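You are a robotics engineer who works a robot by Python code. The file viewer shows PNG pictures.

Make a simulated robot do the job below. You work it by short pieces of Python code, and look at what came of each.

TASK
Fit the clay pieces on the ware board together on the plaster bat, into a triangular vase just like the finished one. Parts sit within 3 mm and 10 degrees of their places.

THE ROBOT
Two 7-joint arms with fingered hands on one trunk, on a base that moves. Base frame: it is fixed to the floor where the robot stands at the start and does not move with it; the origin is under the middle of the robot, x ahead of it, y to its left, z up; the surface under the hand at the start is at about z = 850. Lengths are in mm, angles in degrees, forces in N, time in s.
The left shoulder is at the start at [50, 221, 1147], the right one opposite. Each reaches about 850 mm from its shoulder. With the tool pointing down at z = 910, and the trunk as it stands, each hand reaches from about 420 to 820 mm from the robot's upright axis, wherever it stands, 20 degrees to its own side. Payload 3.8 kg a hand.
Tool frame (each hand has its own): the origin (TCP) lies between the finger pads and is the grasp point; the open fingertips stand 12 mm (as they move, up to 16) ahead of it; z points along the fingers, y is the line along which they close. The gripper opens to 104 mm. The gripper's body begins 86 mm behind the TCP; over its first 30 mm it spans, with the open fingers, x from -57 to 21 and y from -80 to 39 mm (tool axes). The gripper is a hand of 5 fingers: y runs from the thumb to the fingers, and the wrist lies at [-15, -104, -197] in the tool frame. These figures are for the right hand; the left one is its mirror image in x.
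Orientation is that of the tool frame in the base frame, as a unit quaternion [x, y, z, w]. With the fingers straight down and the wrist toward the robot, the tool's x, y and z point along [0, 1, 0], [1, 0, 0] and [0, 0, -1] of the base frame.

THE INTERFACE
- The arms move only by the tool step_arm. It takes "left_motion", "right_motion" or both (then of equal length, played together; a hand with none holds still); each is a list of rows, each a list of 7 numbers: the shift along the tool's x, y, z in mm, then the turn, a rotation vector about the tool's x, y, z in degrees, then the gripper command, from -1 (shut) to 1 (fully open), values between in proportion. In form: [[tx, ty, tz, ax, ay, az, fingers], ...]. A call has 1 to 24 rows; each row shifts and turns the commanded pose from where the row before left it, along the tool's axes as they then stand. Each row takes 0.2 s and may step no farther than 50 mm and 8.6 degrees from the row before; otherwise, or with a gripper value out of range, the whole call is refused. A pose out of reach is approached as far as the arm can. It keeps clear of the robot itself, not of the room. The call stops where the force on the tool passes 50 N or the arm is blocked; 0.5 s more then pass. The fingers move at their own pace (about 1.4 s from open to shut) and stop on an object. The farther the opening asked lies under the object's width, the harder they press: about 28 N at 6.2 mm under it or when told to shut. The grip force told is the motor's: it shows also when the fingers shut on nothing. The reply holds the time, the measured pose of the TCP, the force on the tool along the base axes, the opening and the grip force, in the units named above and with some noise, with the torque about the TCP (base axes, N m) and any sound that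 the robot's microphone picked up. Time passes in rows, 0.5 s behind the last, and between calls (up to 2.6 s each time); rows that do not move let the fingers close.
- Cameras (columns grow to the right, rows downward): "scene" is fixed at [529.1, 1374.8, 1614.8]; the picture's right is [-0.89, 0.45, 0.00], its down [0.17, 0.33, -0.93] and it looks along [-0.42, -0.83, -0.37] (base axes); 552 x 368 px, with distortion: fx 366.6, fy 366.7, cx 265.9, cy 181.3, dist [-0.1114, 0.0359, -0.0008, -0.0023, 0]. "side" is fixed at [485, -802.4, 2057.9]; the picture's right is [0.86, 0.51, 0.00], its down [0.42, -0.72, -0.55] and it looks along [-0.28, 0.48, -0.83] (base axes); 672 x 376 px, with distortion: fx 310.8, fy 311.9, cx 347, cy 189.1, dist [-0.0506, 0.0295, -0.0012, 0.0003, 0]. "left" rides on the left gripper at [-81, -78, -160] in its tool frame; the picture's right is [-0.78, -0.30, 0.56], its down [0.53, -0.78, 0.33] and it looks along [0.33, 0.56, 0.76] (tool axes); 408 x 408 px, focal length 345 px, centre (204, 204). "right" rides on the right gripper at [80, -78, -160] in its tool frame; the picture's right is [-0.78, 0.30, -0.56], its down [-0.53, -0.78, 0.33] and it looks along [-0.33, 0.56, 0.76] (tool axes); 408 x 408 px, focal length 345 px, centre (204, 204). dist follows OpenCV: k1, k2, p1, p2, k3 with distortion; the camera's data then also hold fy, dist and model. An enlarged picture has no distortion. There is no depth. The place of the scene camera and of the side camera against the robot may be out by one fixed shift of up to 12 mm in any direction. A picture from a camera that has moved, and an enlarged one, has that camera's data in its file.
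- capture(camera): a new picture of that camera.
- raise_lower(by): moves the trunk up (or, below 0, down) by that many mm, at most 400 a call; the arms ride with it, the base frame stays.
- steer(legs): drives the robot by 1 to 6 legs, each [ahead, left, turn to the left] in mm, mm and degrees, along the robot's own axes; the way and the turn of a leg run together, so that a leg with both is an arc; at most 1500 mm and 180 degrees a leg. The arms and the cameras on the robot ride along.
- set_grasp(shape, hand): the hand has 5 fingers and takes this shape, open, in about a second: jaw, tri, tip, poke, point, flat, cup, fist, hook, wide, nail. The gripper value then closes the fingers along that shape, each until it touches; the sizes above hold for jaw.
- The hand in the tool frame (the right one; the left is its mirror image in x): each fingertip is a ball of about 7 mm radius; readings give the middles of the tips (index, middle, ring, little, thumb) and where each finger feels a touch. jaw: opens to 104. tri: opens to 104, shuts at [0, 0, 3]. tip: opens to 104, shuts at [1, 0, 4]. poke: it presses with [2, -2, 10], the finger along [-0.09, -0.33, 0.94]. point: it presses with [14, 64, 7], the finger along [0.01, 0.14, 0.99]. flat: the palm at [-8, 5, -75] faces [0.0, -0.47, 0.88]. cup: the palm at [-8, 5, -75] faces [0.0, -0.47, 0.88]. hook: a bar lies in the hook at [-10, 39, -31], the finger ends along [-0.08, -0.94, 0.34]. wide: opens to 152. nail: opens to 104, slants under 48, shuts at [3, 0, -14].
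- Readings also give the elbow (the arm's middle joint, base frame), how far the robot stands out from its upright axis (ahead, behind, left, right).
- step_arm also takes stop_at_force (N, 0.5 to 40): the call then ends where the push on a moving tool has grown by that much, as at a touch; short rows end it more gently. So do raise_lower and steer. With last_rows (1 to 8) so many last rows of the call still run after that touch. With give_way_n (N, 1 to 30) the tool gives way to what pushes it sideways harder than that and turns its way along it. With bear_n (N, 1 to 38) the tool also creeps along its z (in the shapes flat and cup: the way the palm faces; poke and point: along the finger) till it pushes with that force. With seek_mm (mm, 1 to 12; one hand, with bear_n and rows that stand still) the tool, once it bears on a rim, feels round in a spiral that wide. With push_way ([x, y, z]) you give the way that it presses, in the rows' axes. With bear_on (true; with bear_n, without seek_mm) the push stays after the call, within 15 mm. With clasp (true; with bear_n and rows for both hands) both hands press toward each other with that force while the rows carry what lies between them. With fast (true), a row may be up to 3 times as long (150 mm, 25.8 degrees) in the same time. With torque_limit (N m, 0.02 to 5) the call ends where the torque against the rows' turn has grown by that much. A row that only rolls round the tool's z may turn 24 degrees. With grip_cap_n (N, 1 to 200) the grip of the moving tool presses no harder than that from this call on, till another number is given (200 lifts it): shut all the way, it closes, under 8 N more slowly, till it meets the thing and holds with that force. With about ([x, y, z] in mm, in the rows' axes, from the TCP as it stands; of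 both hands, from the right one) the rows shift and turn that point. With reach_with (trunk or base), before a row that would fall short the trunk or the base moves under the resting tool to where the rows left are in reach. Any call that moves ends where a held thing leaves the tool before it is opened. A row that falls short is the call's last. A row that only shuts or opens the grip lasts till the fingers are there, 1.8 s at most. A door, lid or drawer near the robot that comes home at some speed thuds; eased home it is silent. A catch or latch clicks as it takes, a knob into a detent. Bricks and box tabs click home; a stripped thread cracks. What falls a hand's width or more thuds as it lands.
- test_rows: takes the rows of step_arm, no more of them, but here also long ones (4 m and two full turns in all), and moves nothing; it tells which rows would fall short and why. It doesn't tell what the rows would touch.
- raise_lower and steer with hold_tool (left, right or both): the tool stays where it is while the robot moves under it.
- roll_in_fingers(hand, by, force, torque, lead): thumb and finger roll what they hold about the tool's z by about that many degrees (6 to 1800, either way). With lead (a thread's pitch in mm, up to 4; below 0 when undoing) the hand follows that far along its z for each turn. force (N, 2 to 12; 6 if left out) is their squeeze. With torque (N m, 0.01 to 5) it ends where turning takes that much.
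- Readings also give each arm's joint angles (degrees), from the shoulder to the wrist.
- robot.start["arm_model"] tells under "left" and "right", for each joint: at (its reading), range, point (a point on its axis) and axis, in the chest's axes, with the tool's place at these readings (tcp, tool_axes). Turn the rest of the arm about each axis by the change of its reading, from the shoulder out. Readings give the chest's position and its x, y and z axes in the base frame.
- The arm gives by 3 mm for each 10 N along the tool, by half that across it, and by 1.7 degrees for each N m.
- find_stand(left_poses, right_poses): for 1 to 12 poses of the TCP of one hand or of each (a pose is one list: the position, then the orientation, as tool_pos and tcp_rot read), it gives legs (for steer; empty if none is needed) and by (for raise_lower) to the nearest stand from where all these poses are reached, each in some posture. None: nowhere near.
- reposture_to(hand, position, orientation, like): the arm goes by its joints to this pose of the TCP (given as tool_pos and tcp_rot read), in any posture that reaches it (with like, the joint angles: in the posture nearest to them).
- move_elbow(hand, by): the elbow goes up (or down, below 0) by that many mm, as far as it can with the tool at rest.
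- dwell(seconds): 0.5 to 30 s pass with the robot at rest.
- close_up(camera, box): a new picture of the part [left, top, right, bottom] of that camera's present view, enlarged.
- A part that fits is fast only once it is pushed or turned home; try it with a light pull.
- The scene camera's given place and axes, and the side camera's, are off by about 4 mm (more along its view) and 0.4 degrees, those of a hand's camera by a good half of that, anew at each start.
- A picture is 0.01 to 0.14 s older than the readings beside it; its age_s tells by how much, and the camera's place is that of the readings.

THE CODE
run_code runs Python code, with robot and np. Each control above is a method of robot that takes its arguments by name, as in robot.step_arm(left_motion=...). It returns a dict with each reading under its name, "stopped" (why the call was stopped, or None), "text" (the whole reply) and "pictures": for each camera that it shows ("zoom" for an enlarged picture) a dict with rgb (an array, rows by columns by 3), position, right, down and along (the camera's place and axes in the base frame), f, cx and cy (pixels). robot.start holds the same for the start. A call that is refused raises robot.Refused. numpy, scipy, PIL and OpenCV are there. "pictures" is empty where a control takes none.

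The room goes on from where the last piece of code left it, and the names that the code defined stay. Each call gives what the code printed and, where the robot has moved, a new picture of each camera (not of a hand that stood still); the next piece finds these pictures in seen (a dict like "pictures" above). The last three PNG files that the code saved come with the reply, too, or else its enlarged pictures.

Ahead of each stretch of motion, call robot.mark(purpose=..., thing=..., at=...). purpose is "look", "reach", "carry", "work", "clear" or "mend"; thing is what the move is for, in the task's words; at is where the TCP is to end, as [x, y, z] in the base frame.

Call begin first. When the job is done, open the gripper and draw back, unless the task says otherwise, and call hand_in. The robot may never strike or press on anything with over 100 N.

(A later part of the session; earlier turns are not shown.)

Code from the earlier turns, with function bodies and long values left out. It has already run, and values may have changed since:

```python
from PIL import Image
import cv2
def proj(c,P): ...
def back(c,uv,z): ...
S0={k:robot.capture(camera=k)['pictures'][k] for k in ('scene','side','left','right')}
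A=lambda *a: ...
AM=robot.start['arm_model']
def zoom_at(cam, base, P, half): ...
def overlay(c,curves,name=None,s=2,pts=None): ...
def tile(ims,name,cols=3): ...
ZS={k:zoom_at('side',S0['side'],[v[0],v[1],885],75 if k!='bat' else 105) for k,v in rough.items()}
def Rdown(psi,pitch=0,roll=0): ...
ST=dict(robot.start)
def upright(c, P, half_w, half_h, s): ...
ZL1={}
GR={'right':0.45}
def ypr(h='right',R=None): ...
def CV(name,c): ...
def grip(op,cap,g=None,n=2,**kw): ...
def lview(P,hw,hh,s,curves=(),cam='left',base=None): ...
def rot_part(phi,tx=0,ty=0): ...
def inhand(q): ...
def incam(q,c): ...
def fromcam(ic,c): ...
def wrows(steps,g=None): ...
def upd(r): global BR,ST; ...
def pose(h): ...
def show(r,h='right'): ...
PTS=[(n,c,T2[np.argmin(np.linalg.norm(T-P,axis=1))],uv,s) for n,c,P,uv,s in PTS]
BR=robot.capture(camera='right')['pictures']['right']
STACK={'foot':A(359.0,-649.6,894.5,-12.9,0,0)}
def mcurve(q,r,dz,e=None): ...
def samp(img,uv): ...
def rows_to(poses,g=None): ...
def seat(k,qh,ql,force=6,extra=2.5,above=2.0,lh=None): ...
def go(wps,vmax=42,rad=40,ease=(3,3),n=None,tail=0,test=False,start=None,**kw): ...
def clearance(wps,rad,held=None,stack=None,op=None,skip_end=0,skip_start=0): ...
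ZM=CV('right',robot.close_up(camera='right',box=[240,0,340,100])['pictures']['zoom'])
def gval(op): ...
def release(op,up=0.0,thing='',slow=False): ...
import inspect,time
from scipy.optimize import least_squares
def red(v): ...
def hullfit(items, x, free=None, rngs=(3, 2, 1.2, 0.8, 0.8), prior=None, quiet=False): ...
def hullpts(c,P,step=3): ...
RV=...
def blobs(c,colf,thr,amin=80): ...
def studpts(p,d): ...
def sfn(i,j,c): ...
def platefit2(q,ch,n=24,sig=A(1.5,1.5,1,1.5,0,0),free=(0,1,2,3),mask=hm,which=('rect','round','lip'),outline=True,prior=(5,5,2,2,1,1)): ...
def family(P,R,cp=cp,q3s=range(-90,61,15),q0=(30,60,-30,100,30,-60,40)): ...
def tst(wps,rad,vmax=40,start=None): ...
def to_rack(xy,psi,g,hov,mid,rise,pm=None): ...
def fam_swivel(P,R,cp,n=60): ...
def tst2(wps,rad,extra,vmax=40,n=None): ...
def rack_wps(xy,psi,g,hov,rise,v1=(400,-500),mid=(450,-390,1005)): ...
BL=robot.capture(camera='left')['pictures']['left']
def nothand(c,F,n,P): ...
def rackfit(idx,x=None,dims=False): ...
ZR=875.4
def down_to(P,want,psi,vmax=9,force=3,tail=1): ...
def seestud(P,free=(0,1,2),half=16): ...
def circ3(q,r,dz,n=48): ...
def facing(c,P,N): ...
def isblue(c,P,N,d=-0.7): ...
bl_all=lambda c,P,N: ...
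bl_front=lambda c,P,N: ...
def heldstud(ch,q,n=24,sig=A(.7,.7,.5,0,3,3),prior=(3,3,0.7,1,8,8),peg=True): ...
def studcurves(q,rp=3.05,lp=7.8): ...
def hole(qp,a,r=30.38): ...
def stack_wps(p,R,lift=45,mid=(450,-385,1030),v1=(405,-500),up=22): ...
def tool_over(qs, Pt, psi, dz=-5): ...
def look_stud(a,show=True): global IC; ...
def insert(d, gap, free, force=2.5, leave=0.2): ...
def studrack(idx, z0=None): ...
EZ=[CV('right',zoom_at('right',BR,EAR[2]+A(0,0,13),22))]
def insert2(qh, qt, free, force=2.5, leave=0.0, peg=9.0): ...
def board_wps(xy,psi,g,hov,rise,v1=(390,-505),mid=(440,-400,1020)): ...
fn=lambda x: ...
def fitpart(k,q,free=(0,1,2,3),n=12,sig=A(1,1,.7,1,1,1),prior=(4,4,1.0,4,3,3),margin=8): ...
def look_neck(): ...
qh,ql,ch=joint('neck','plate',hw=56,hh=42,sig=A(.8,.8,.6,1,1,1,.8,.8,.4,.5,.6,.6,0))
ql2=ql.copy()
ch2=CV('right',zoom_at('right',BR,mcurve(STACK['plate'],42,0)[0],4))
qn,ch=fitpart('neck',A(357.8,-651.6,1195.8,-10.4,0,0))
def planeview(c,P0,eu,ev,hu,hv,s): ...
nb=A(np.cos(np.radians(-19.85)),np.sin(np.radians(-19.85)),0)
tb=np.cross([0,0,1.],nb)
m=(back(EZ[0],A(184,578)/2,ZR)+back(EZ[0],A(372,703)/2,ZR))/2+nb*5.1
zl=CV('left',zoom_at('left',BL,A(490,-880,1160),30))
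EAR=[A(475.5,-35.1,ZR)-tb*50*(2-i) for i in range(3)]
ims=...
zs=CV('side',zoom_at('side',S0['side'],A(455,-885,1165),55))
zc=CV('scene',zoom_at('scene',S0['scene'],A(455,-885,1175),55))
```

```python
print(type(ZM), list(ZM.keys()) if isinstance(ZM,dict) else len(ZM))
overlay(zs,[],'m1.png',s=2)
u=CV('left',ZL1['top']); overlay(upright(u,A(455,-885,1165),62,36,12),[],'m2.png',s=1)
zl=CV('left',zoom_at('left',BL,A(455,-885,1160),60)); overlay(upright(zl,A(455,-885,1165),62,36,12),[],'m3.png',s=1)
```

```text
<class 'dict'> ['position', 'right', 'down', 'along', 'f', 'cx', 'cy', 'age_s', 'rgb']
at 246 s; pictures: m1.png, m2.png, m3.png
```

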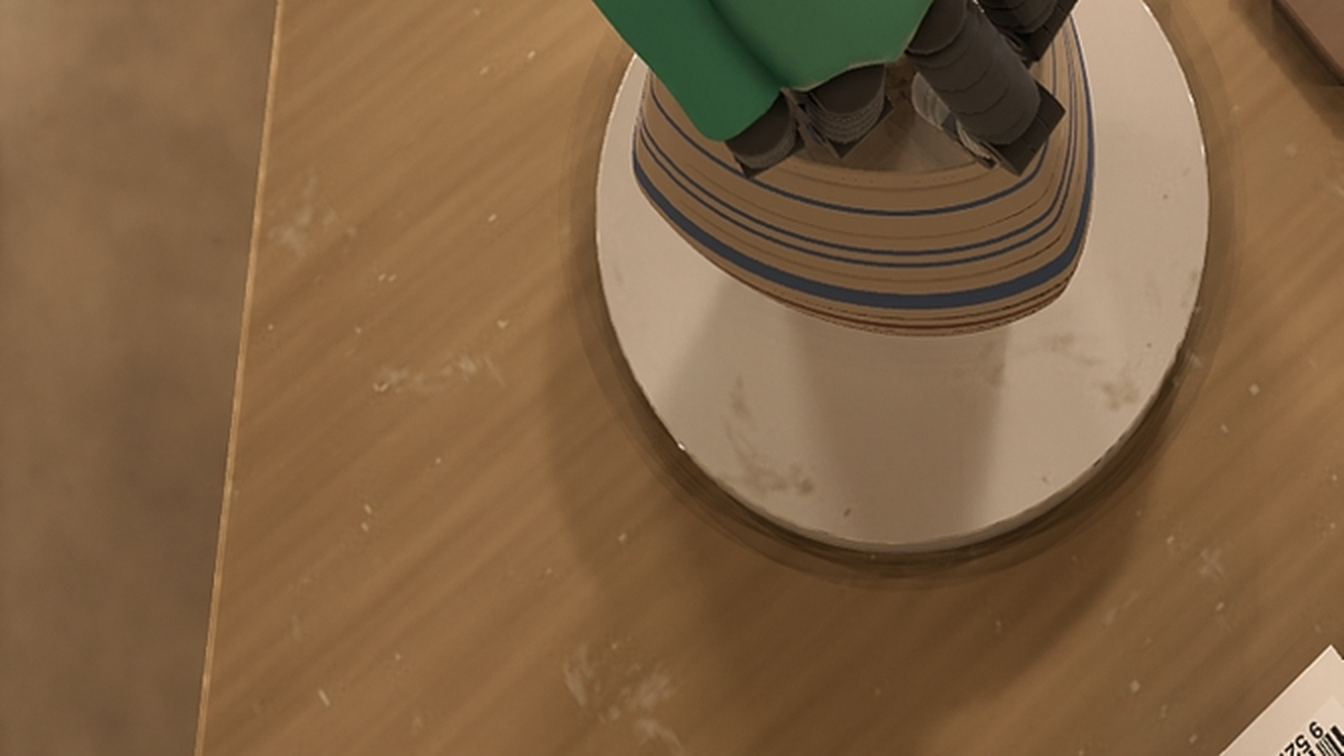

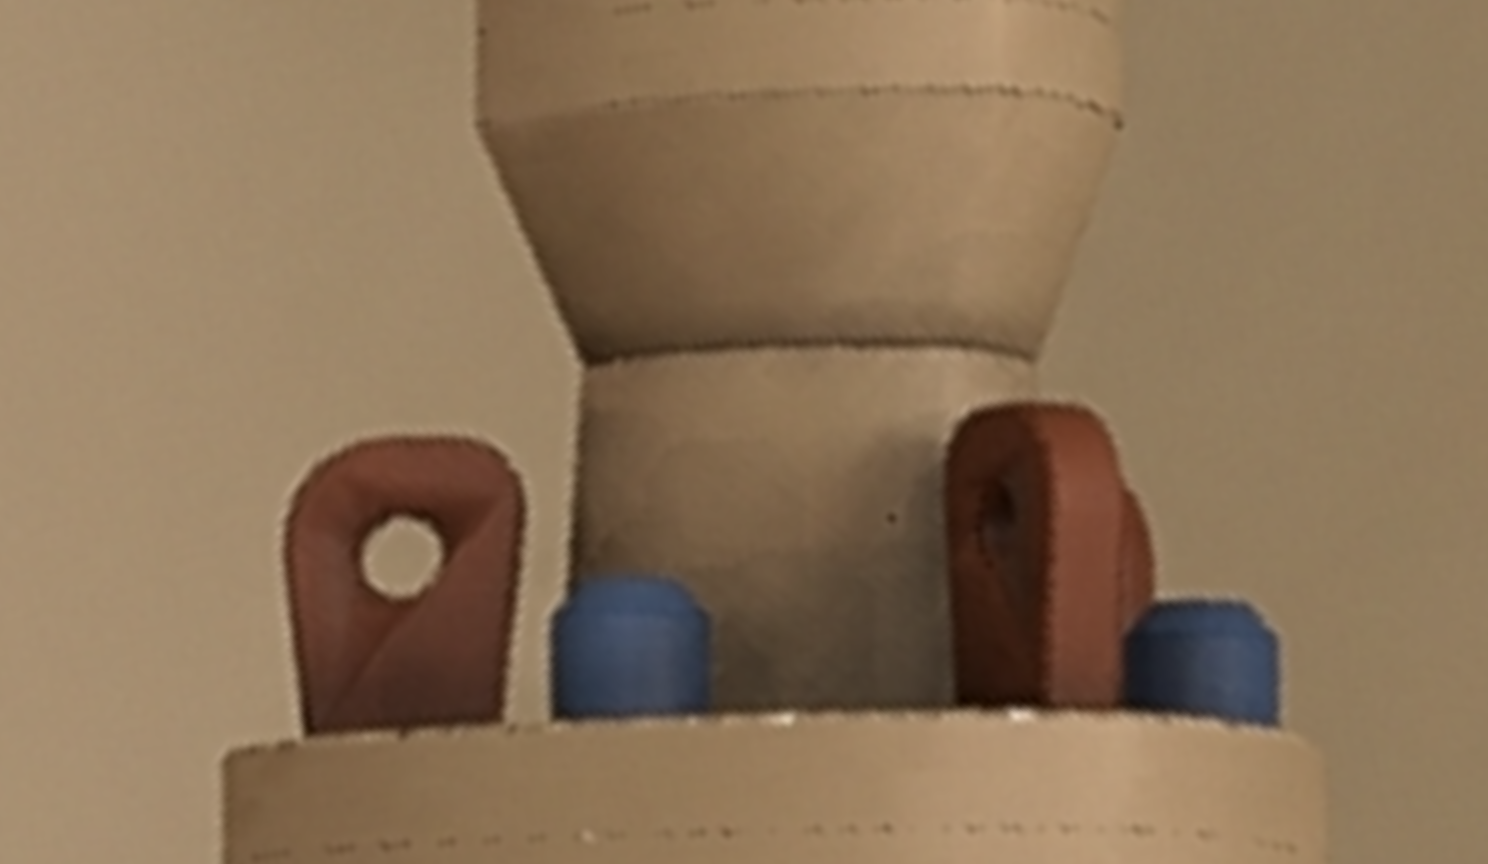

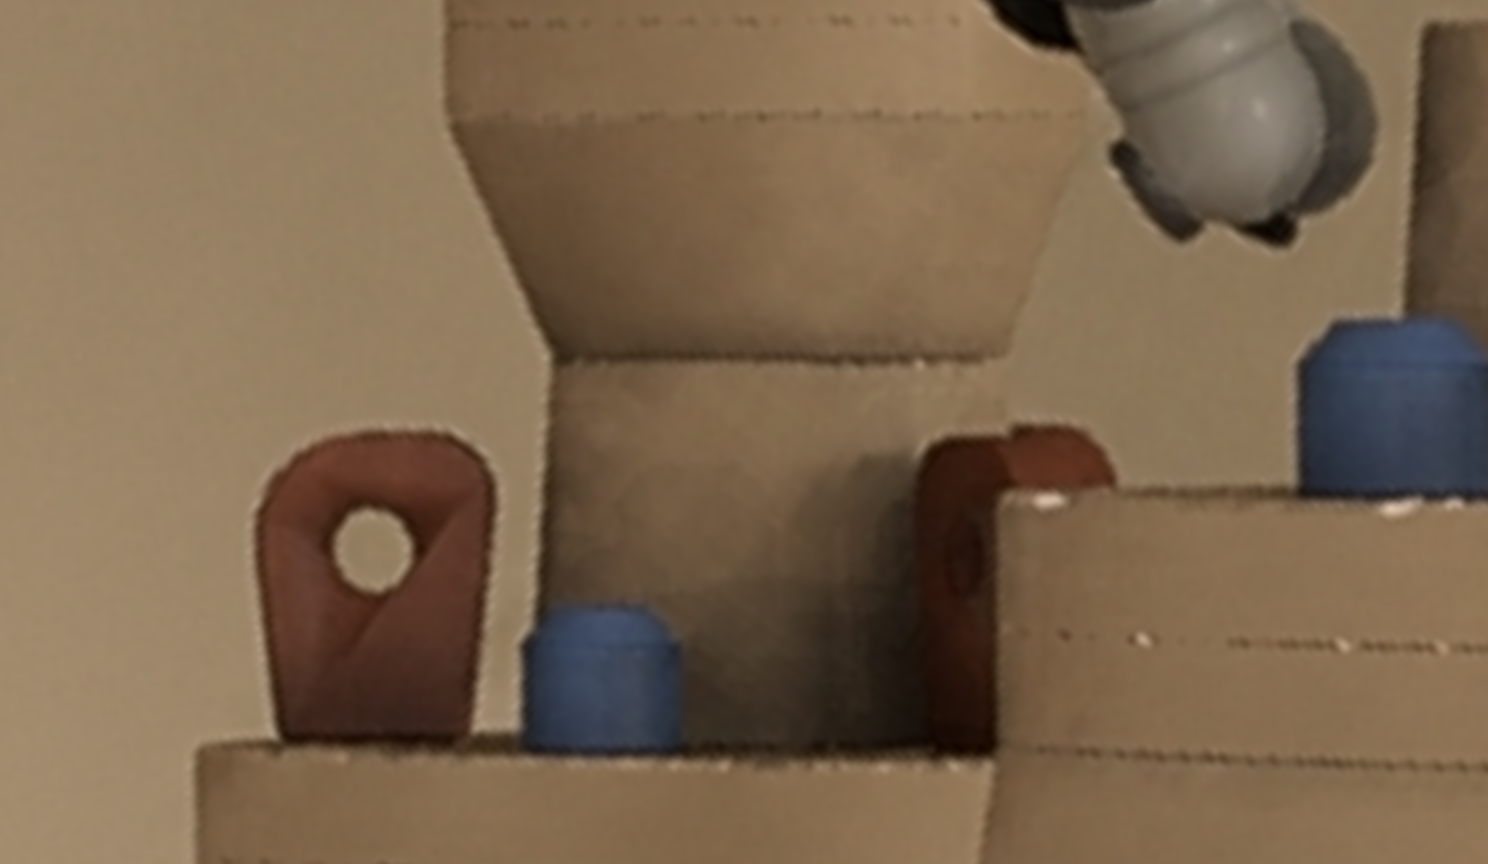

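```python
from scipy.optimize import minimize
def fkf(hand,q,cp,C):
    m=AM[hand]; R=np.eye(3); p=np.zeros(3)
    for i in range(7):
        k=AX[hand][i]; a=np.radians(q[i]-m['at'][i]); K=KK[hand][i]; Ri=np.eye(3)+np.sin(a)*K+(1-np.cos(a))*K@K; pt=PTS[hand][i]
        p=p+R@(pt-Ri@pt); R=R@Ri
    return C@(R@np.array(m['tcp'])+p)+cp,C@R@np.array(m['tool_axes']).T
AX={h:[np.array(a)/np.linalg.norm(a) for a in AM[h]['axis']] for h in AM}; PTS={h:np.array(AM[h]['point']) for h in AM}
KK={h:[A(0,-k[2],k[1],k[2],0,-k[0],-k[1],k[0],0).reshape(3,3) for k in AX[h]] for h in AM}
def best_ik(P,R,cp,C,hand='right',n=8,seed=0,allsol=False):
    rg=np.array(AM[hand]['range']); rng=np.random.default_rng(seed); out=[]
    def e(q):
        p,r=fkf(hand,q,cp,C); D=R.T@r; return np.r_[p-P,150*A(D[2,1]-D[1,2],D[0,2]-D[2,0],D[1,0]-D[0,1]),100*(3-np.trace(D))]
    f=lambda q: np.r_[e(q),0.02*np.exp(-(q-rg[:,0])/15)*20,0.02*np.exp(-(rg[:,1]-q)/15)*20]
    for i in range(n):
        q0=rg[:,0]+(rg[:,1]-rg[:,0])*rng.uniform(0.15,0.85,7); q0[3]=90
        s=least_squares(f,q0,bounds=(rg[:,0],rg[:,1]),max_nfev=60); er=np.linalg.norm(e(s.x))
        out.append((round(float(np.minimum(s.x-rg[:,0],rg[:,1]-s.x).min()-er),1),s.x.round()))
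    out.sort(key=lambda o:-o[0]); return out if allsol else out[0]
C0=np.array(ST['chest axes']).T; cp=A(*ST['chest position']); t0=time.time()
for dz in(0,95):
    for nm,P,psi in [('rack0',EAR[0]+A(0,0,21),160),('rack1',EAR[1]+A(0,0,21),160),('slotA',A(393,-659,1186),79.6),('slotB',A(346,-618,1186),-160.4)]:
        for ro in(-30,0,30): print(dz,nm,ro,*best_ik(P,Rdown(psi,0,ro),cp+A(0,0,dz),C0))
print(time.time()-t0)
```

```text
0 rack0 -30 37.6 [  80.   39. -109.   71.  -41.   72.   24.]
0 rack0 0 28.3 [  82.   23. -111.   60.  -54.   87.   50.]
0 rack0 30 0.4 [  73.  -10. -127.   11.  -54.  111.   51.]
0 rack1 -30 40.3 [  78.   31. -107.   66.  -42.   72.   26.]
0 rack1 0 26.2 [  81.   13. -111.   48.  -52.   89.   49.]
0 rack1 30 -21.4 [  74.  -14. -128.   11.  -51.  110.   54.]
0 slotA -30 25.6 [-16. 105.   4.  44. -24.  89.  47.]
0 slotA 0 -34.7 [ -64.  126.  -14.   11. -158. -115. -127.]
0 slotA 30 -103.3 [-57. 130.  -8.  26.   0. 115.  67.]
0 slotB -30 -27.2 [118.  31. 132.  35.   0. 115. -88.]
0 slotB 0 20.4 [ 103.    4.   88.   65. -137.  -95.   87.]
0 slotB 30 19.0 [ 65.  -4.  51.  93.  83.  93. -92.]
95 rack0 -30 39.9 [  67.   29. -107.   52.  -42.   72.   13.]
95 rack0 0 30.3 [  70.   12. -113.   37.  -55.   85.   38.]
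95 rack0 30 -27.1 [  65.   -9. -128.   11.  -57.  101.   50.]
95 rack1 -30 41.3 [  66.   20. -104.   44.  -43.   74.   15.]
95 rack1 0 4.6 [  66.   -5. -115.   11.  -52.   91.   32.]
95 rack1 30 -48.8 [  66.  -13. -126.   11.  -57.   99.   53.]
95 slotA -30 34.4 [-27. 102.   0.  47. -15.  81.  37.]
95 slotA 0 -23.7 [ 93.  62. -97.  11. -55. 110.  55.]
95 slotA 30 -93.4 [ 101.   56. -147.   17.  -24.  115.   68.]
95 slotB -30 -13.6 [103.  38. 145.  22.   0. 115. -83.]
95 slotB 0 26.4 [  94.    3.   94.   68. -131.  -87.   91.]
95 slotB 30 19.6 [ 50.  -3.  50.  94.  95.  94. -84.]
20.162188053131104
at 246 s; pictures: none, as the robot has not moved
```

```python
def tposes(ps,full=False):
    t=robot.test_rows(right_motion=rows_to([(A(*p),Rdown(*np.atleast_1d(a))) for p,a in ps]))['text']; return t if full else t.split('\n')[0][:330]
E0,E1,E2=[e[:2] for e in EAR]
out1=[((358,-651,1230),-8),((405,-510,1226),22),((450,-390,1030),80),((455,-240,990),125),((*E1,960),160),((*E1,895),160)]
back1=[((*E1,950),160),((455,-240,1000),125),((450,-385,1050),85),((395,-500,1230),40),((346,-618,1230),19.6),((346,-618,1185),19.6)]
print(tposes(out1)); print(tposes(out1+back1))
out0=[((358,-651,1230),-8),((405,-510,1226),22),((450,-390,1030),80),((450,-260,990),125),((*E0,960),160),((*E0,895),160)]
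back0=[((*E0,950),160),((450,-230,980),100),((450,-320,1010),40),((450,-400,1070),-10),((430,-510,1230),-60),((393,-659,1230),-100.4),((393,-659,1185),-100.4)]
print(tposes(out0)); print(tposes(out0+back0))
```

```text
every row is in reach
every row is in reach
every row is in reach
every row is in reach
at 246 s; pictures: scene, side
```

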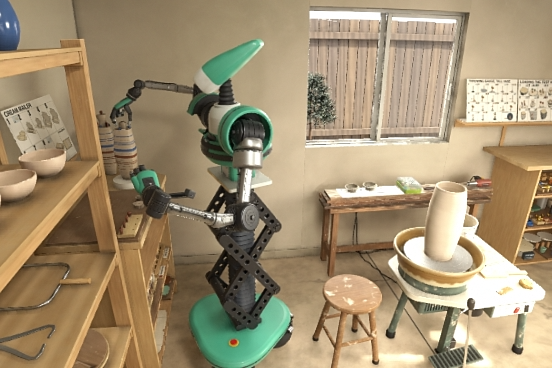

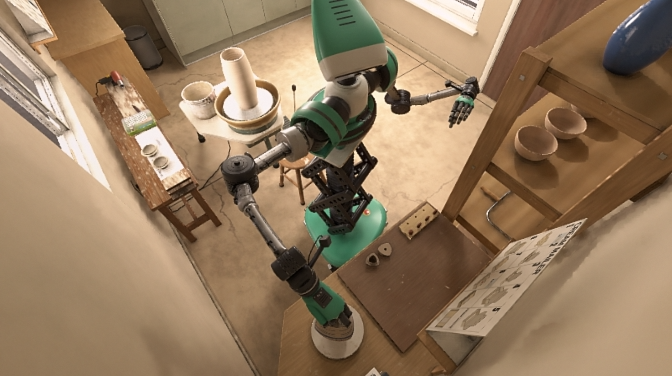

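```python
PROF=np.array([(7.7,0),(9.6,18.3),(9.3,20.7),(8.0,23.0),(5.8,24.7),(2.5,25.6),(-0.8,25.8),(-5.3,25.6),(-7.6,24.7),(-9.1,23.0),(-9.7,20.6),(-7.7,0)])
def earlocal(th=7.0,su=1.0,sh=1.0,bev=0.6):
    P=PROF*[su,sh]; c=A(0,13); Pi=c+(P-c)*(1-bev/A(9.6,12.9))
    return np.vstack([np.c_[Q[:,0],np.full(len(Q),s*w),Q[:,1]] for Q,w in((P,th/2-bev),(Pi,th/2)) for s in(1,-1)])
def earpts(q,d=None): return earlocal(*(ED if d is None else d))@rot_part(*q[3:6]).T+q[:3]   # local x = outward (rounder side), origin = base centre
ED=(7.0,1,1,0.6); PHR=-109.85
vs=[EZ[0],EZ[1],RV['l1'],RV['l0']]
x=np.r_[ED,PHR,np.tile(EAR[2][:2],4)]; x[7:9]+=A(1,-.7); x[9:13]+=A(-1.5,2,-1.5,2)
fs=[(lambda x,j=j: earpts(A(x[5+2*j],x[6+2*j],ZR,x[4],0,0),x[:4])) for j in range(4)]
x,_=hullfit([(c,f,red,0.15,nothand) for c,f in zip(vs,fs)],x,rngs=(4,3,2,1.2,.8,.6),prior=[2,.1,.1,.3,2]+[9]*8)
tile([overlay(c,[hullpts(c,f(x))],s=1.5) for c,f in zip(vs,fs)],'z1.png',2)
```

```text
fit [   8.33    0.98    1.03    0.72 -109.09  474.69  -34.13  476.02  -35.08  473.72  -34.    476.03  -35.65] +- [0.19 0.01 0.01 0.18 0.73 0.08 0.09 0.1  0.11 0.14 0.29 0.11 0.17] [(289, 242), (289, 236), (136, 90), (82, 38)]
at 246 s; pictures: z1.png
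```

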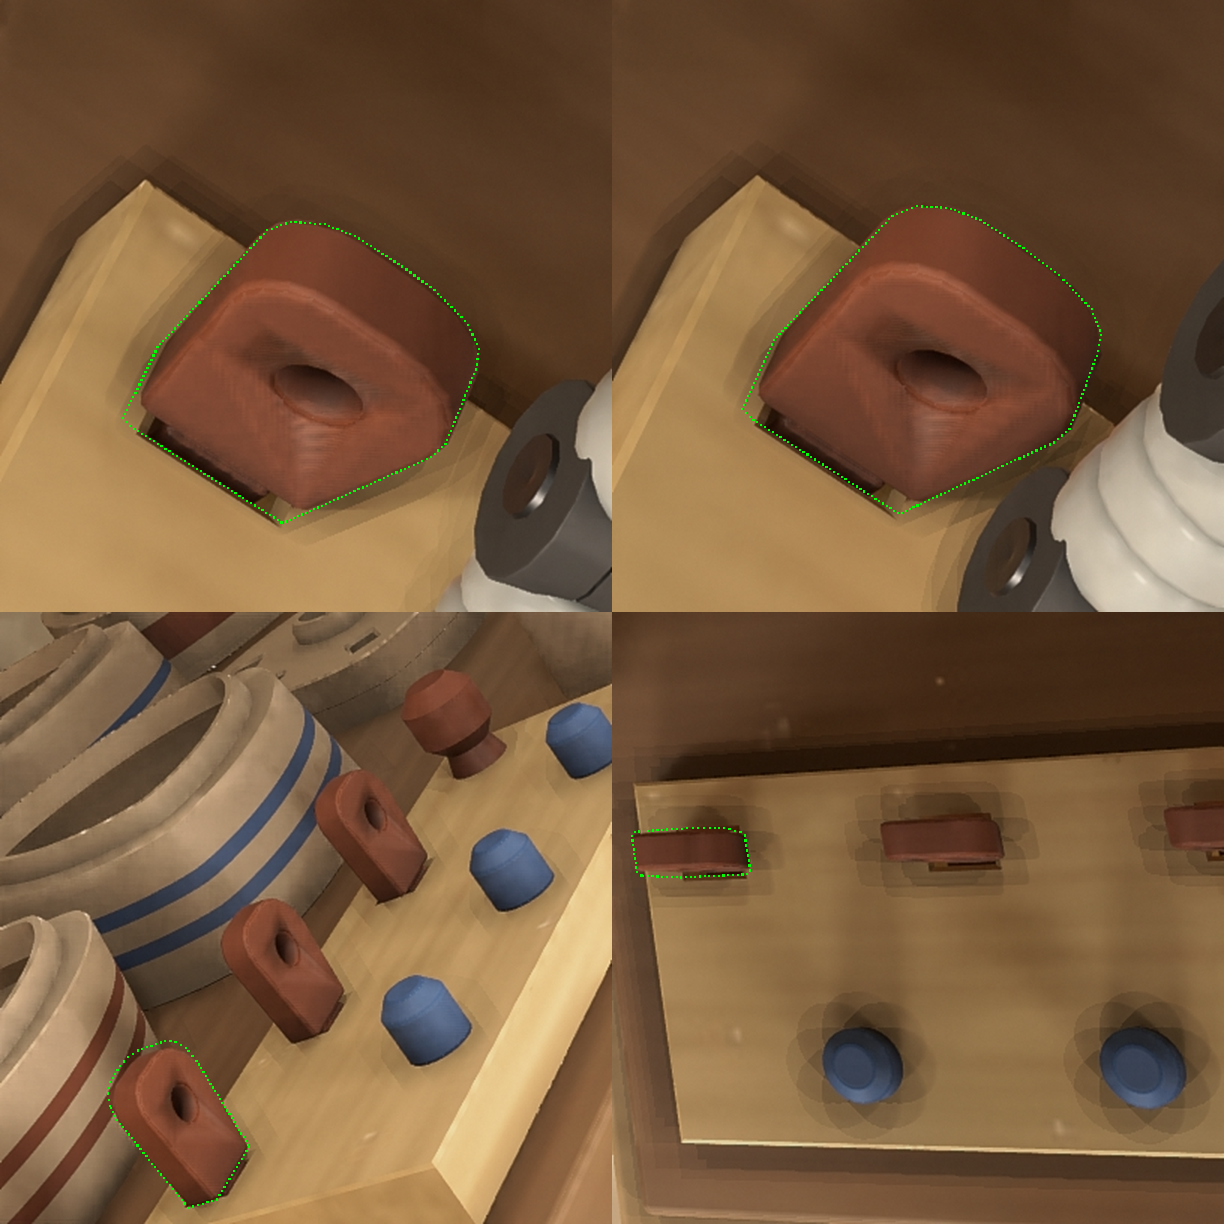

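```python
def earmask(zb):
    def m(c,F,n,P):
        vi=samp(c['rgb'],F-3*n); return nothand(c,F,n,P)&(red(vi)>0.17)&((P[:,2]>zb+1.2)|(vi[:,0]>80))
    return m
x=np.r_[ED,PHR,np.tile(EAR[2][:2],4)]; x[7:9]+=A(1,-.7); x[9:13]=(474.5,-34,476,-35.6)
x,_=hullfit([(c,f,red,0.15,earmask(ZR)) for c,f in zip(vs[:2]+[RV['l0']],fs[:2]+fs[3:])],x,rngs=(1.5,1,.8,.6,.5),prior=[1,.05,.05,.3,2]+[9]*8)
tile([overlay(c,[hullpts(c,f(x))],s=1.5) for c,f in zip(vs,fs)][:2],'z1.png',2)
```

```text
fit [   7.11    1.02    0.97    0.22 -109.37  475.74  -35.11  477.18  -36.15  474.5   -34.    476.62  -35.07] +- [0.21 0.01 0.01 0.15 0.58 0.11 0.11 0.12 0.12 9.   9.   0.1  0.13] [(258, 249), (258, 250), (71, 52)]
at 246 s; pictures: z1.png
```

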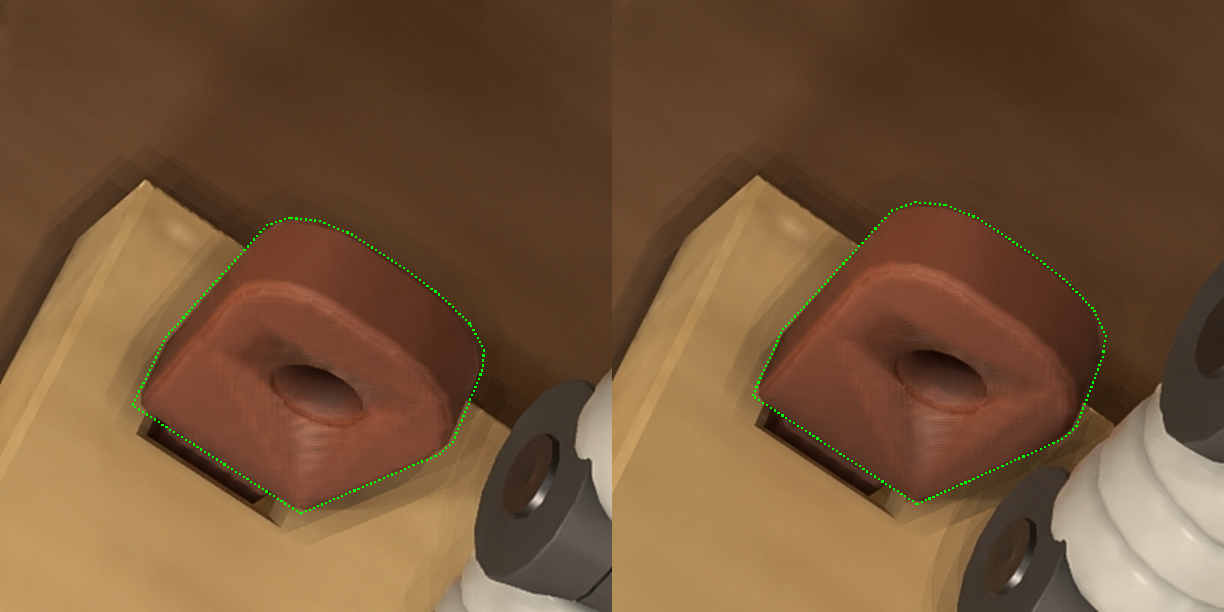

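```python
ED=(7.0,1.01,0.98,0.4); EAR=[A(476.2,-35.4,ZR)-tb*50*(2-i) for i in range(3)]
TOWER=[(68,1075),(58,1117),(52,1177),(24,1203)]
pt,Rt=pose('right'); g=GR['right']
wps=[(A(pt[0],pt[1],1234),Rt,g),(A(405,-510,1228),Rdown(14),g),(A(445,-400,1070),Rdown(52,0,-4),0.6),(A(452,-320,1010),Rdown(78,0,-7),1)]; rad=[16,50,70]
cl=clearance(wps,rad,stack=TOWER,op=104); t=tst2(wps,rad,[(A(455,-200,980),Rdown(125,0,-10)),(EAR[1]+A(0,0,70),Rdown(160,0,-12)),(EAR[1]+A(0,0,18),Rdown(160,0,-12))],42)[:2]; print(cl,t)
if t[1].startswith('every') and min(cl.values())>10:
    robot.mark(purpose='reach',thing='red ear',at=(EAR[1]+A(0,0,19)).tolist())
    r=go(wps,vmax=42,rad=rad,ease=(3,2))
    r=upd(robot.set_grasp(shape='tip',hand='right')); GR['right']=1.0; show(r)
    lview(STACK['plate'][:3]+A(0,0,14),56,34,13).save('z2.png')
```

```text
{'shelf': 104, 'post': 240, 'rail': 243, 'model': 105, 'stack': 34} (16, 'every row is in reach')
t 249.1 stop None tcp [ 451.2 -321.  1009. ] read [451.0, -321.4, 1009.1] ypr [78.42  0.38 -6.83] F [0.4, -0.4, -1.2] w 99.5 gf 0.0
  tips [[9.2, 57.7, 2.8], [-9.6, 58.5, 4.4], [-24.7, -7.3, -54.6], [-35.8, -8.4, -62.5], [0.5, -59.9, 1.3]] q [53.2, 75.9, -58.8, 96.8, 112.0, -62.9, -70.8]
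t 250.0 stop None tcp [ 451.3 -321.2 1008.9] read [451.1, -321.5, 1009.0] ypr [78.29  0.32 -6.83] F [0.7, -0.4, -0.4] w 95.6 gf 0.1
  tips [[0.3, 53.9, 3.9], [-9.5, -2.9, -42.1], [-24.7, -7.3, -54.6], [-35.8, -8.4, -62.5], [0.0, -58.7, 0.7]] q [53.1, 75.9, -58.8, 96.8, 112.1, -62.8, -70.7]
at 250 s; pictures: scene, right, side, z2.png
```

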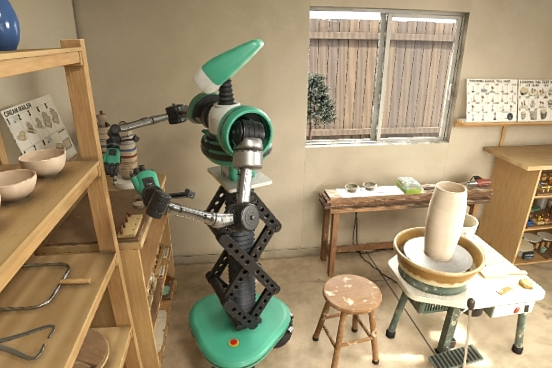

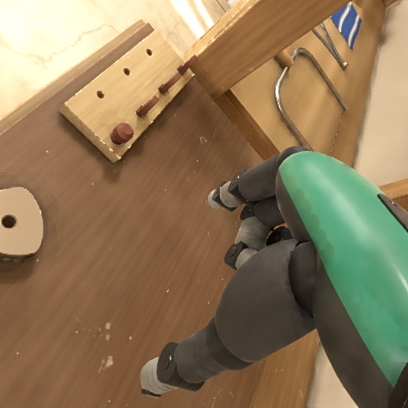

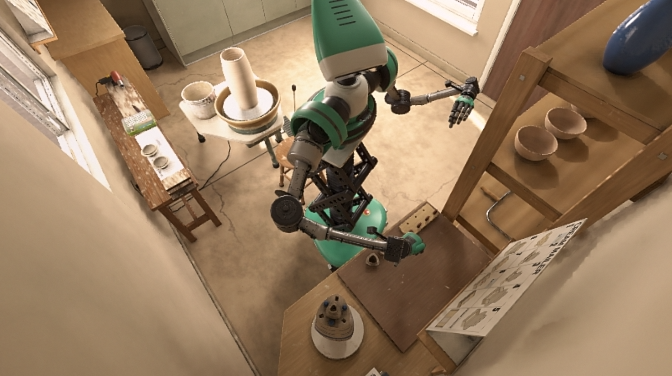

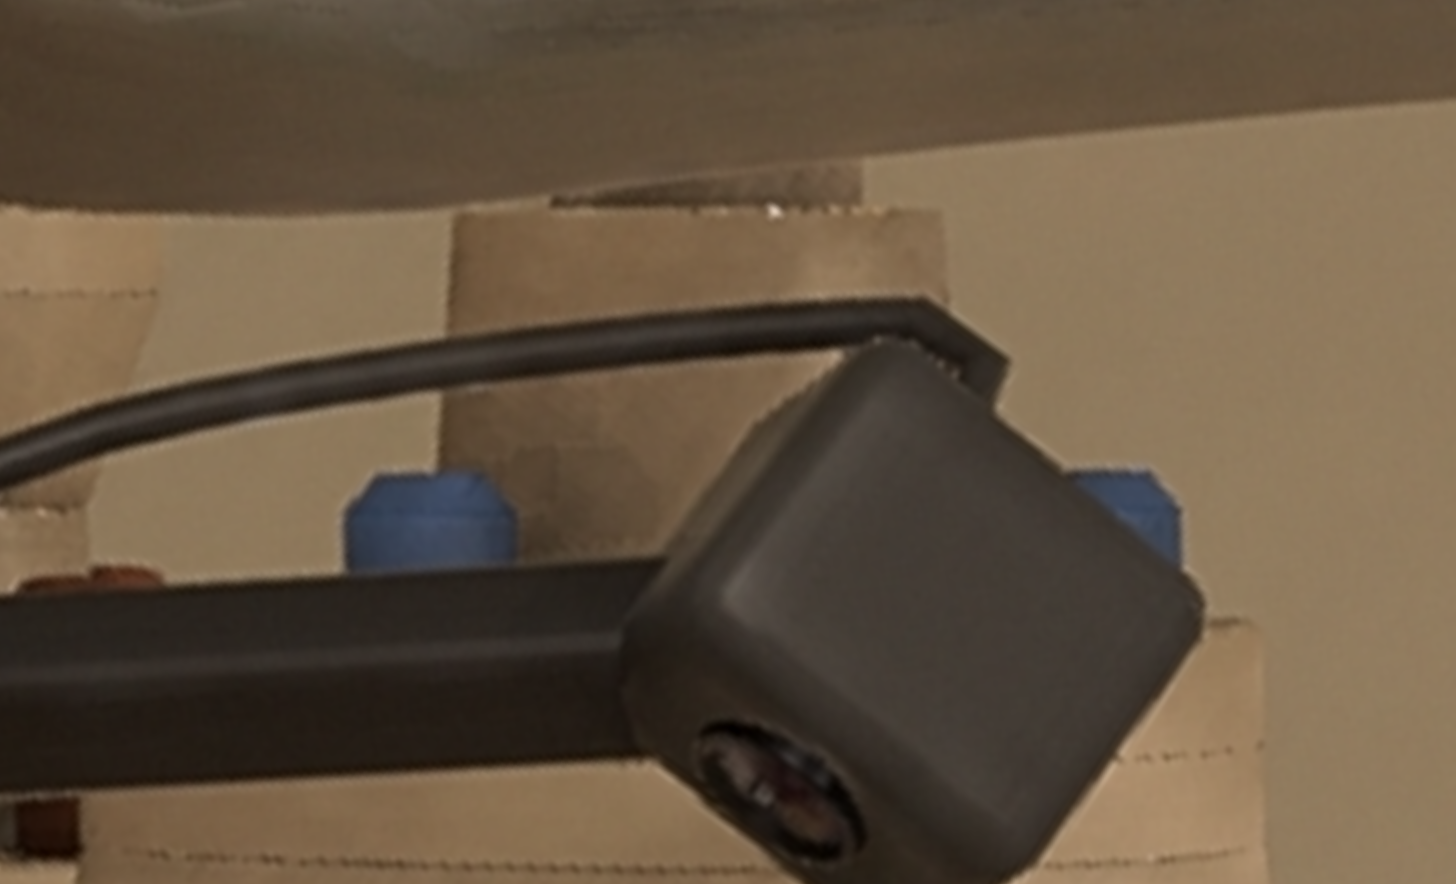

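```python
Rg=Rdown(160.3,0,-12); hov=EAR[1]+A(0,0,46); g=gval(28)
wps=[(A(457,-170,985),Rdown(138,0,-11),0.0),(hov+A(0,-3,30),Rg,g),(hov,Rg,g)]; rad=[60,24]
cl=clearance(wps,rad,stack=TOWER,op=50); t=tst2(wps,rad,[(EAR[1]+A(0,0,18),Rg)],40)[:2]; print(cl,t)
def earfit(q,free=(0,1,3),zb=None,prior=(4,4,1,3,4,4),half=20,c=None,quiet=False,rngs=(3,2,1.3,.8,.6,.5),img='z1.png'):
    c=c or CV('right',zoom_at('right',BR,q[:3]+A(0,0,10),half))
    q,sc=hullfit([(c,earpts,red,0.15,earmask(q[2] if zb is None else zb))],q,free=free,rngs=rngs,prior=prior,quiet=quiet)
    if img: overlay(c,[hullpts(c,earpts(q))],img,s=2)
    print('ear',q,'in tool',inhand(q)[0],'hole in tool',inhand(np.r_[q[:3]+rot_part(*q[3:6])@A(0.2,0,15),q[3:]])[0]); return q,c
if t[1].startswith('every') and min(cl.values())>15:
    r=go(wps,vmax=40,rad=rad,ease=(2,3),tail=2)
    qe,ce=earfit(np.r_[EAR[1],PHR,0,0])
```

```text
{'shelf': 109, 'post': 52, 'rail': 58, 'model': 336, 'stack': 130} (15, 'every row is in reach')
t 255.8 stop None tcp [458.4 -82.2 920.8] read [458.3, -82.0, 921.2] ypr [160.09  -0.27 -11.93] F [-0.22, -0.09, -0.07] w 28.5 gf 0.0
  tips [[0.8, 20.8, 3.7], [-9.3, -4.4, -47.8], [-25.1, -7.5, -55.9], [-36.9, -7.8, -61.7], [-0.4, -21.3, 3.1]] q [63.5, 23.3, -70.6, 62.1, 100.6, -97.3, -127.8]
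fit [ 458.3   -80.96  875.4  -108.95    0.      0.  ] +- [0.05 0.14 0.5 ] [(223, 200)]
ear [ 458.3   -80.96  875.4  -108.95    0.      0.  ] in tool [ 8.33  0.31 44.67] hole in tool [ 5.43  0.38 29.95]
at 256 s; pictures: scene, right, side, z1.png
```

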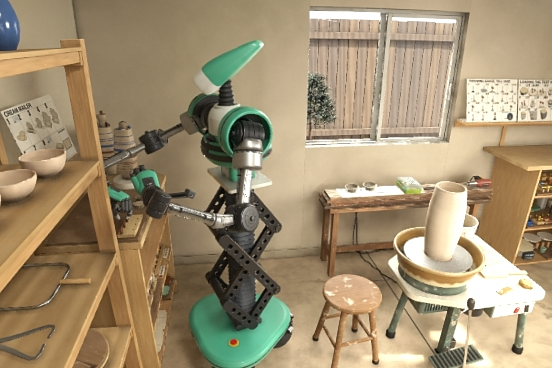

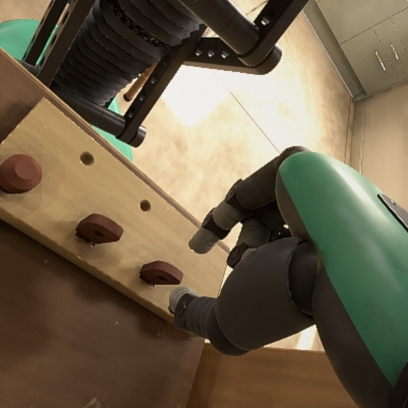

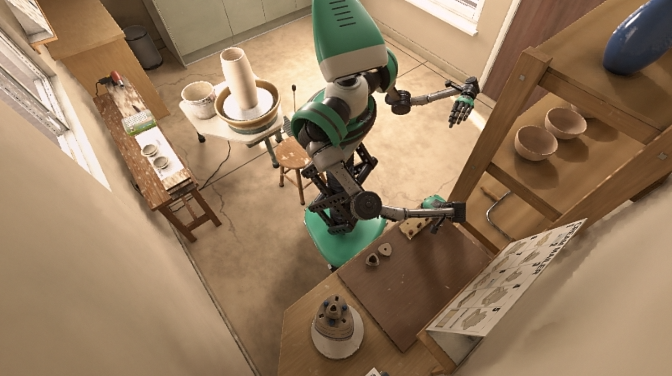

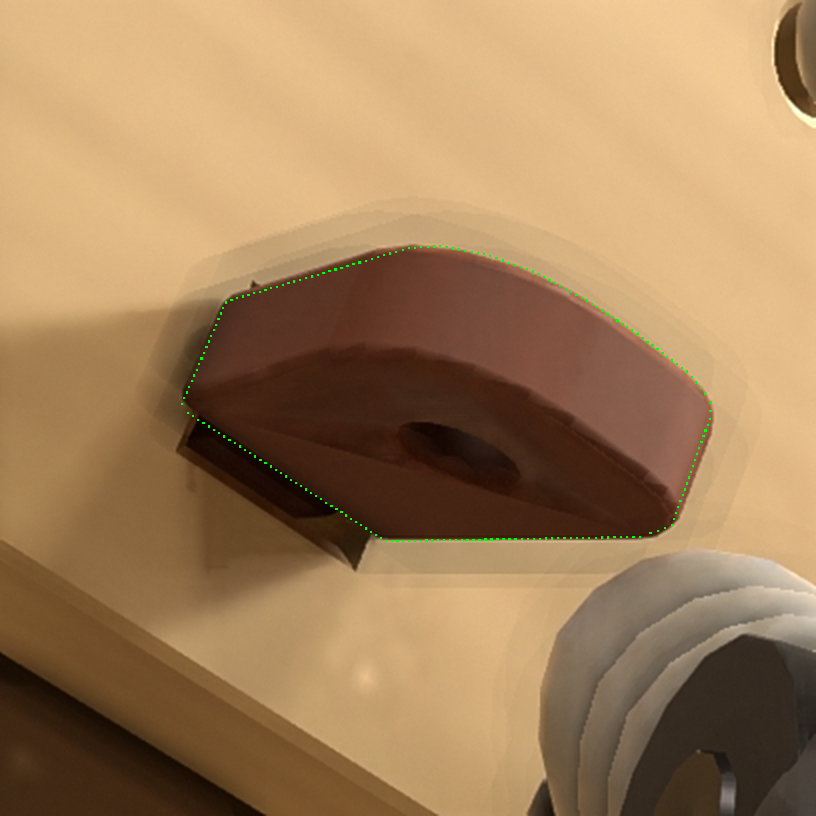

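```python
q0,c0=earfit(np.r_[EAR[0][:2]+qe[:2]-EAR[1][:2],ZR,PHR,0,0],img=None); sp=np.linalg.norm(q0[:2]-qe[:2]); cz=ce['position'][2]; zz=cz-(cz-ZR-13)*50/sp-13; print(sp,zz)
zz=(zz+ZR)/2; qe[:3]=back(ce,proj(ce,qe[:3]+A(0,0,13)),zz+13)-A(0,0,13)
def ear_down(qe,roll,want=(0.2,-0.2,3.6),g=None):
    psi=qe[3]+270 if abs((qe[3]+270-ypr()[0]+180)%360-180)<90 else qe[3]+90
    R=Rdown(psi,0,roll); Hc=qe[:3]+rot_part(*qe[3:6])@A(0.2,0,15); p=Hc-R@A(*want); pt,Rt=pose('right'); g=GR['right'] if g is None else g
    return go([(A(p[0],p[1],pt[2]-(pt[2]-p[2])*0.35),R,(g+GR['right'])/2),(p,R,g)],vmax=10,rad=(3,),ease=(1.5,3),tail=1,stop_at_force=3)
r=ear_down(qe,-12,g=gval(20))
qe,ce=earfit(qe,free=(0,1,3))
```

```text
fit [ 441.14 -128.3   875.4  -107.6     0.      0.  ] +- [0.04 0.09 0.5 ] [(248, 234)]
ear [ 441.14 -128.3   875.4  -107.6     0.      0.  ] in tool [57.6   0.35 34.26] hole in tool [54.69  0.41 19.55]
50.351587995412466 876.6346597132513
t 257.6 stop None tcp [458.3 -81.8 895.4] read [458.6, -82.5, 894.5] ypr [160.85   0.21 -12.18] F [0.1, 0.6, 0.6] w 23.0 gf 0.1
  tips [[-0.1, 17.1, 3.9], [-7.8, -4.1, -47.4], [-25.4, -6.4, -55.0], [-35.5, -8.3, -62.3], [0.2, -18.6, 3.1]] q [62.6, 22.0, -72.8, 59.1, 100.1, -95.0, -131.2]
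fit [ 458.58  -81.33  876.02 -109.21    0.      0.  ] +- [0.05 0.17 0.46] [(217, 203)]
ear [ 458.58  -81.33  876.02 -109.21    0.      0.  ] in tool [ 3.53 -0.06 19.03] hole in tool [ 0.57 -0.11  4.33]
at 258 s; pictures: scene, right, side, z1.png
```

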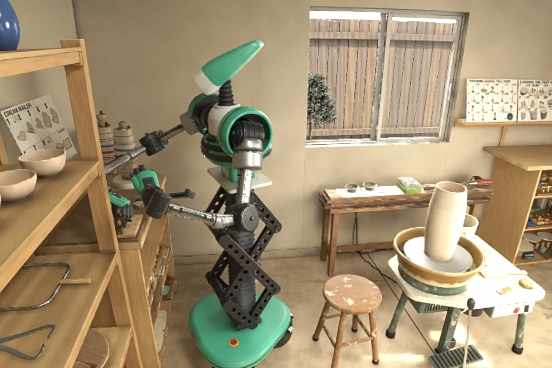

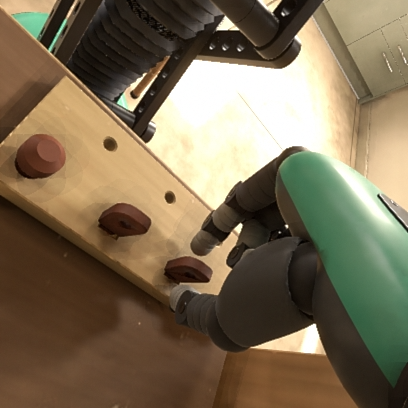

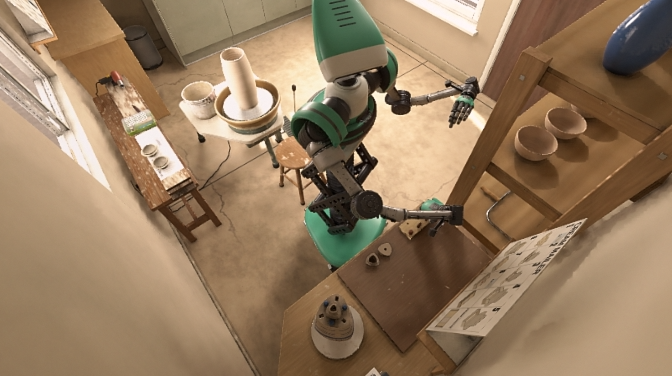

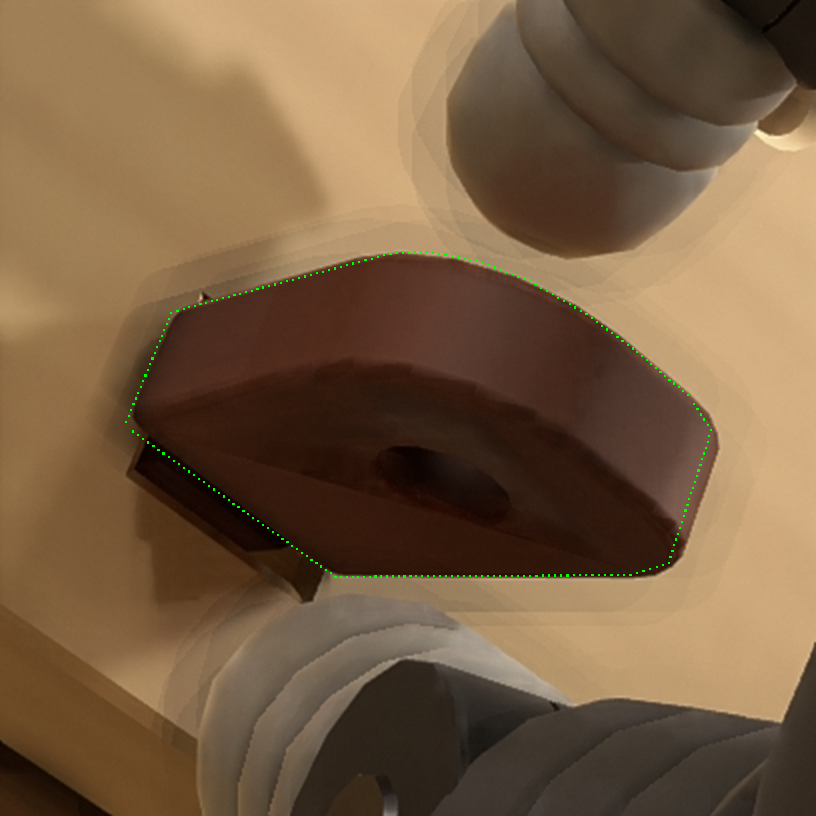

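```python
IC=incam(qe,ce)
r=grip(0,10,g=-1,n=1)
if r['right_finger_force']>7 and r['right_gripper_width']>2:
    robot.mark(purpose='carry',thing='red ear',at=[346,-618,1184])
    r=upd(robot.step_arm(right_motion=wrows([(0,0,2),(0,0,4),(0,0,6),(0,0,7),(0,0,5)]))); show(r)
q=fromcam(IC,CV('right',BR)); c=CV('right',zoom_at('right',BR,q[:3]+A(0,0,8),22)); overlay(c,[hullpts(c,earpts(q))],'z1.png',s=2)
tile([lview(q[:3]+A(0,0,8),25,25,12,[earpts(q)],cam=c) for c in('side','scene')],'z2.png')
```

```text
t 259.1 stop None tcp [458.4 -81.9 895.5] read [458.8, -82.6, 894.7] ypr [160.85   0.23 -12.17] F [-0.13, 0.04, 0.11] w 7.1 gf 10.1
  tips [[1.0, 7.5, 3.5], [-8.1, -4.3, -50.3], [-25.3, -7.2, -57.1], [-36.1, -7.3, -64.1], [-0.5, -9.6, 1.8]] q [62.6, 22.0, -72.8, 59.1, 100.1, -95.0, -131.2]
  > right_touch: [[0.4, 3.7, 3.1], -, -, -, [-0.1, -3.4, 2.1]]
t 260.6 stop None tcp [459.1 -82.5 919.6] read [457.6, -82.6, 920.1] ypr [160.91   0.25 -12.11] F [-0.7, 0.5, 0.5] w 6.6 gf 9.7
  tips [[0.4, 7.3, 2.8], [-8.1, -1.8, -58.9], [-25.1, -4.1, -64.7], [-36.6, -6.2, -70.7], [0.1, -9.2, 1.5]] q [63.8, 23.6, -71.5, 62.6, 100.8, -96.8, -128.5]
  > right_touch: [[1.2, 2.8, 2.8], -, -, -, [0.2, -3.9, 2.0]]
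at 261 s; pictures: scene, right, side, z1.png, z2.png
```

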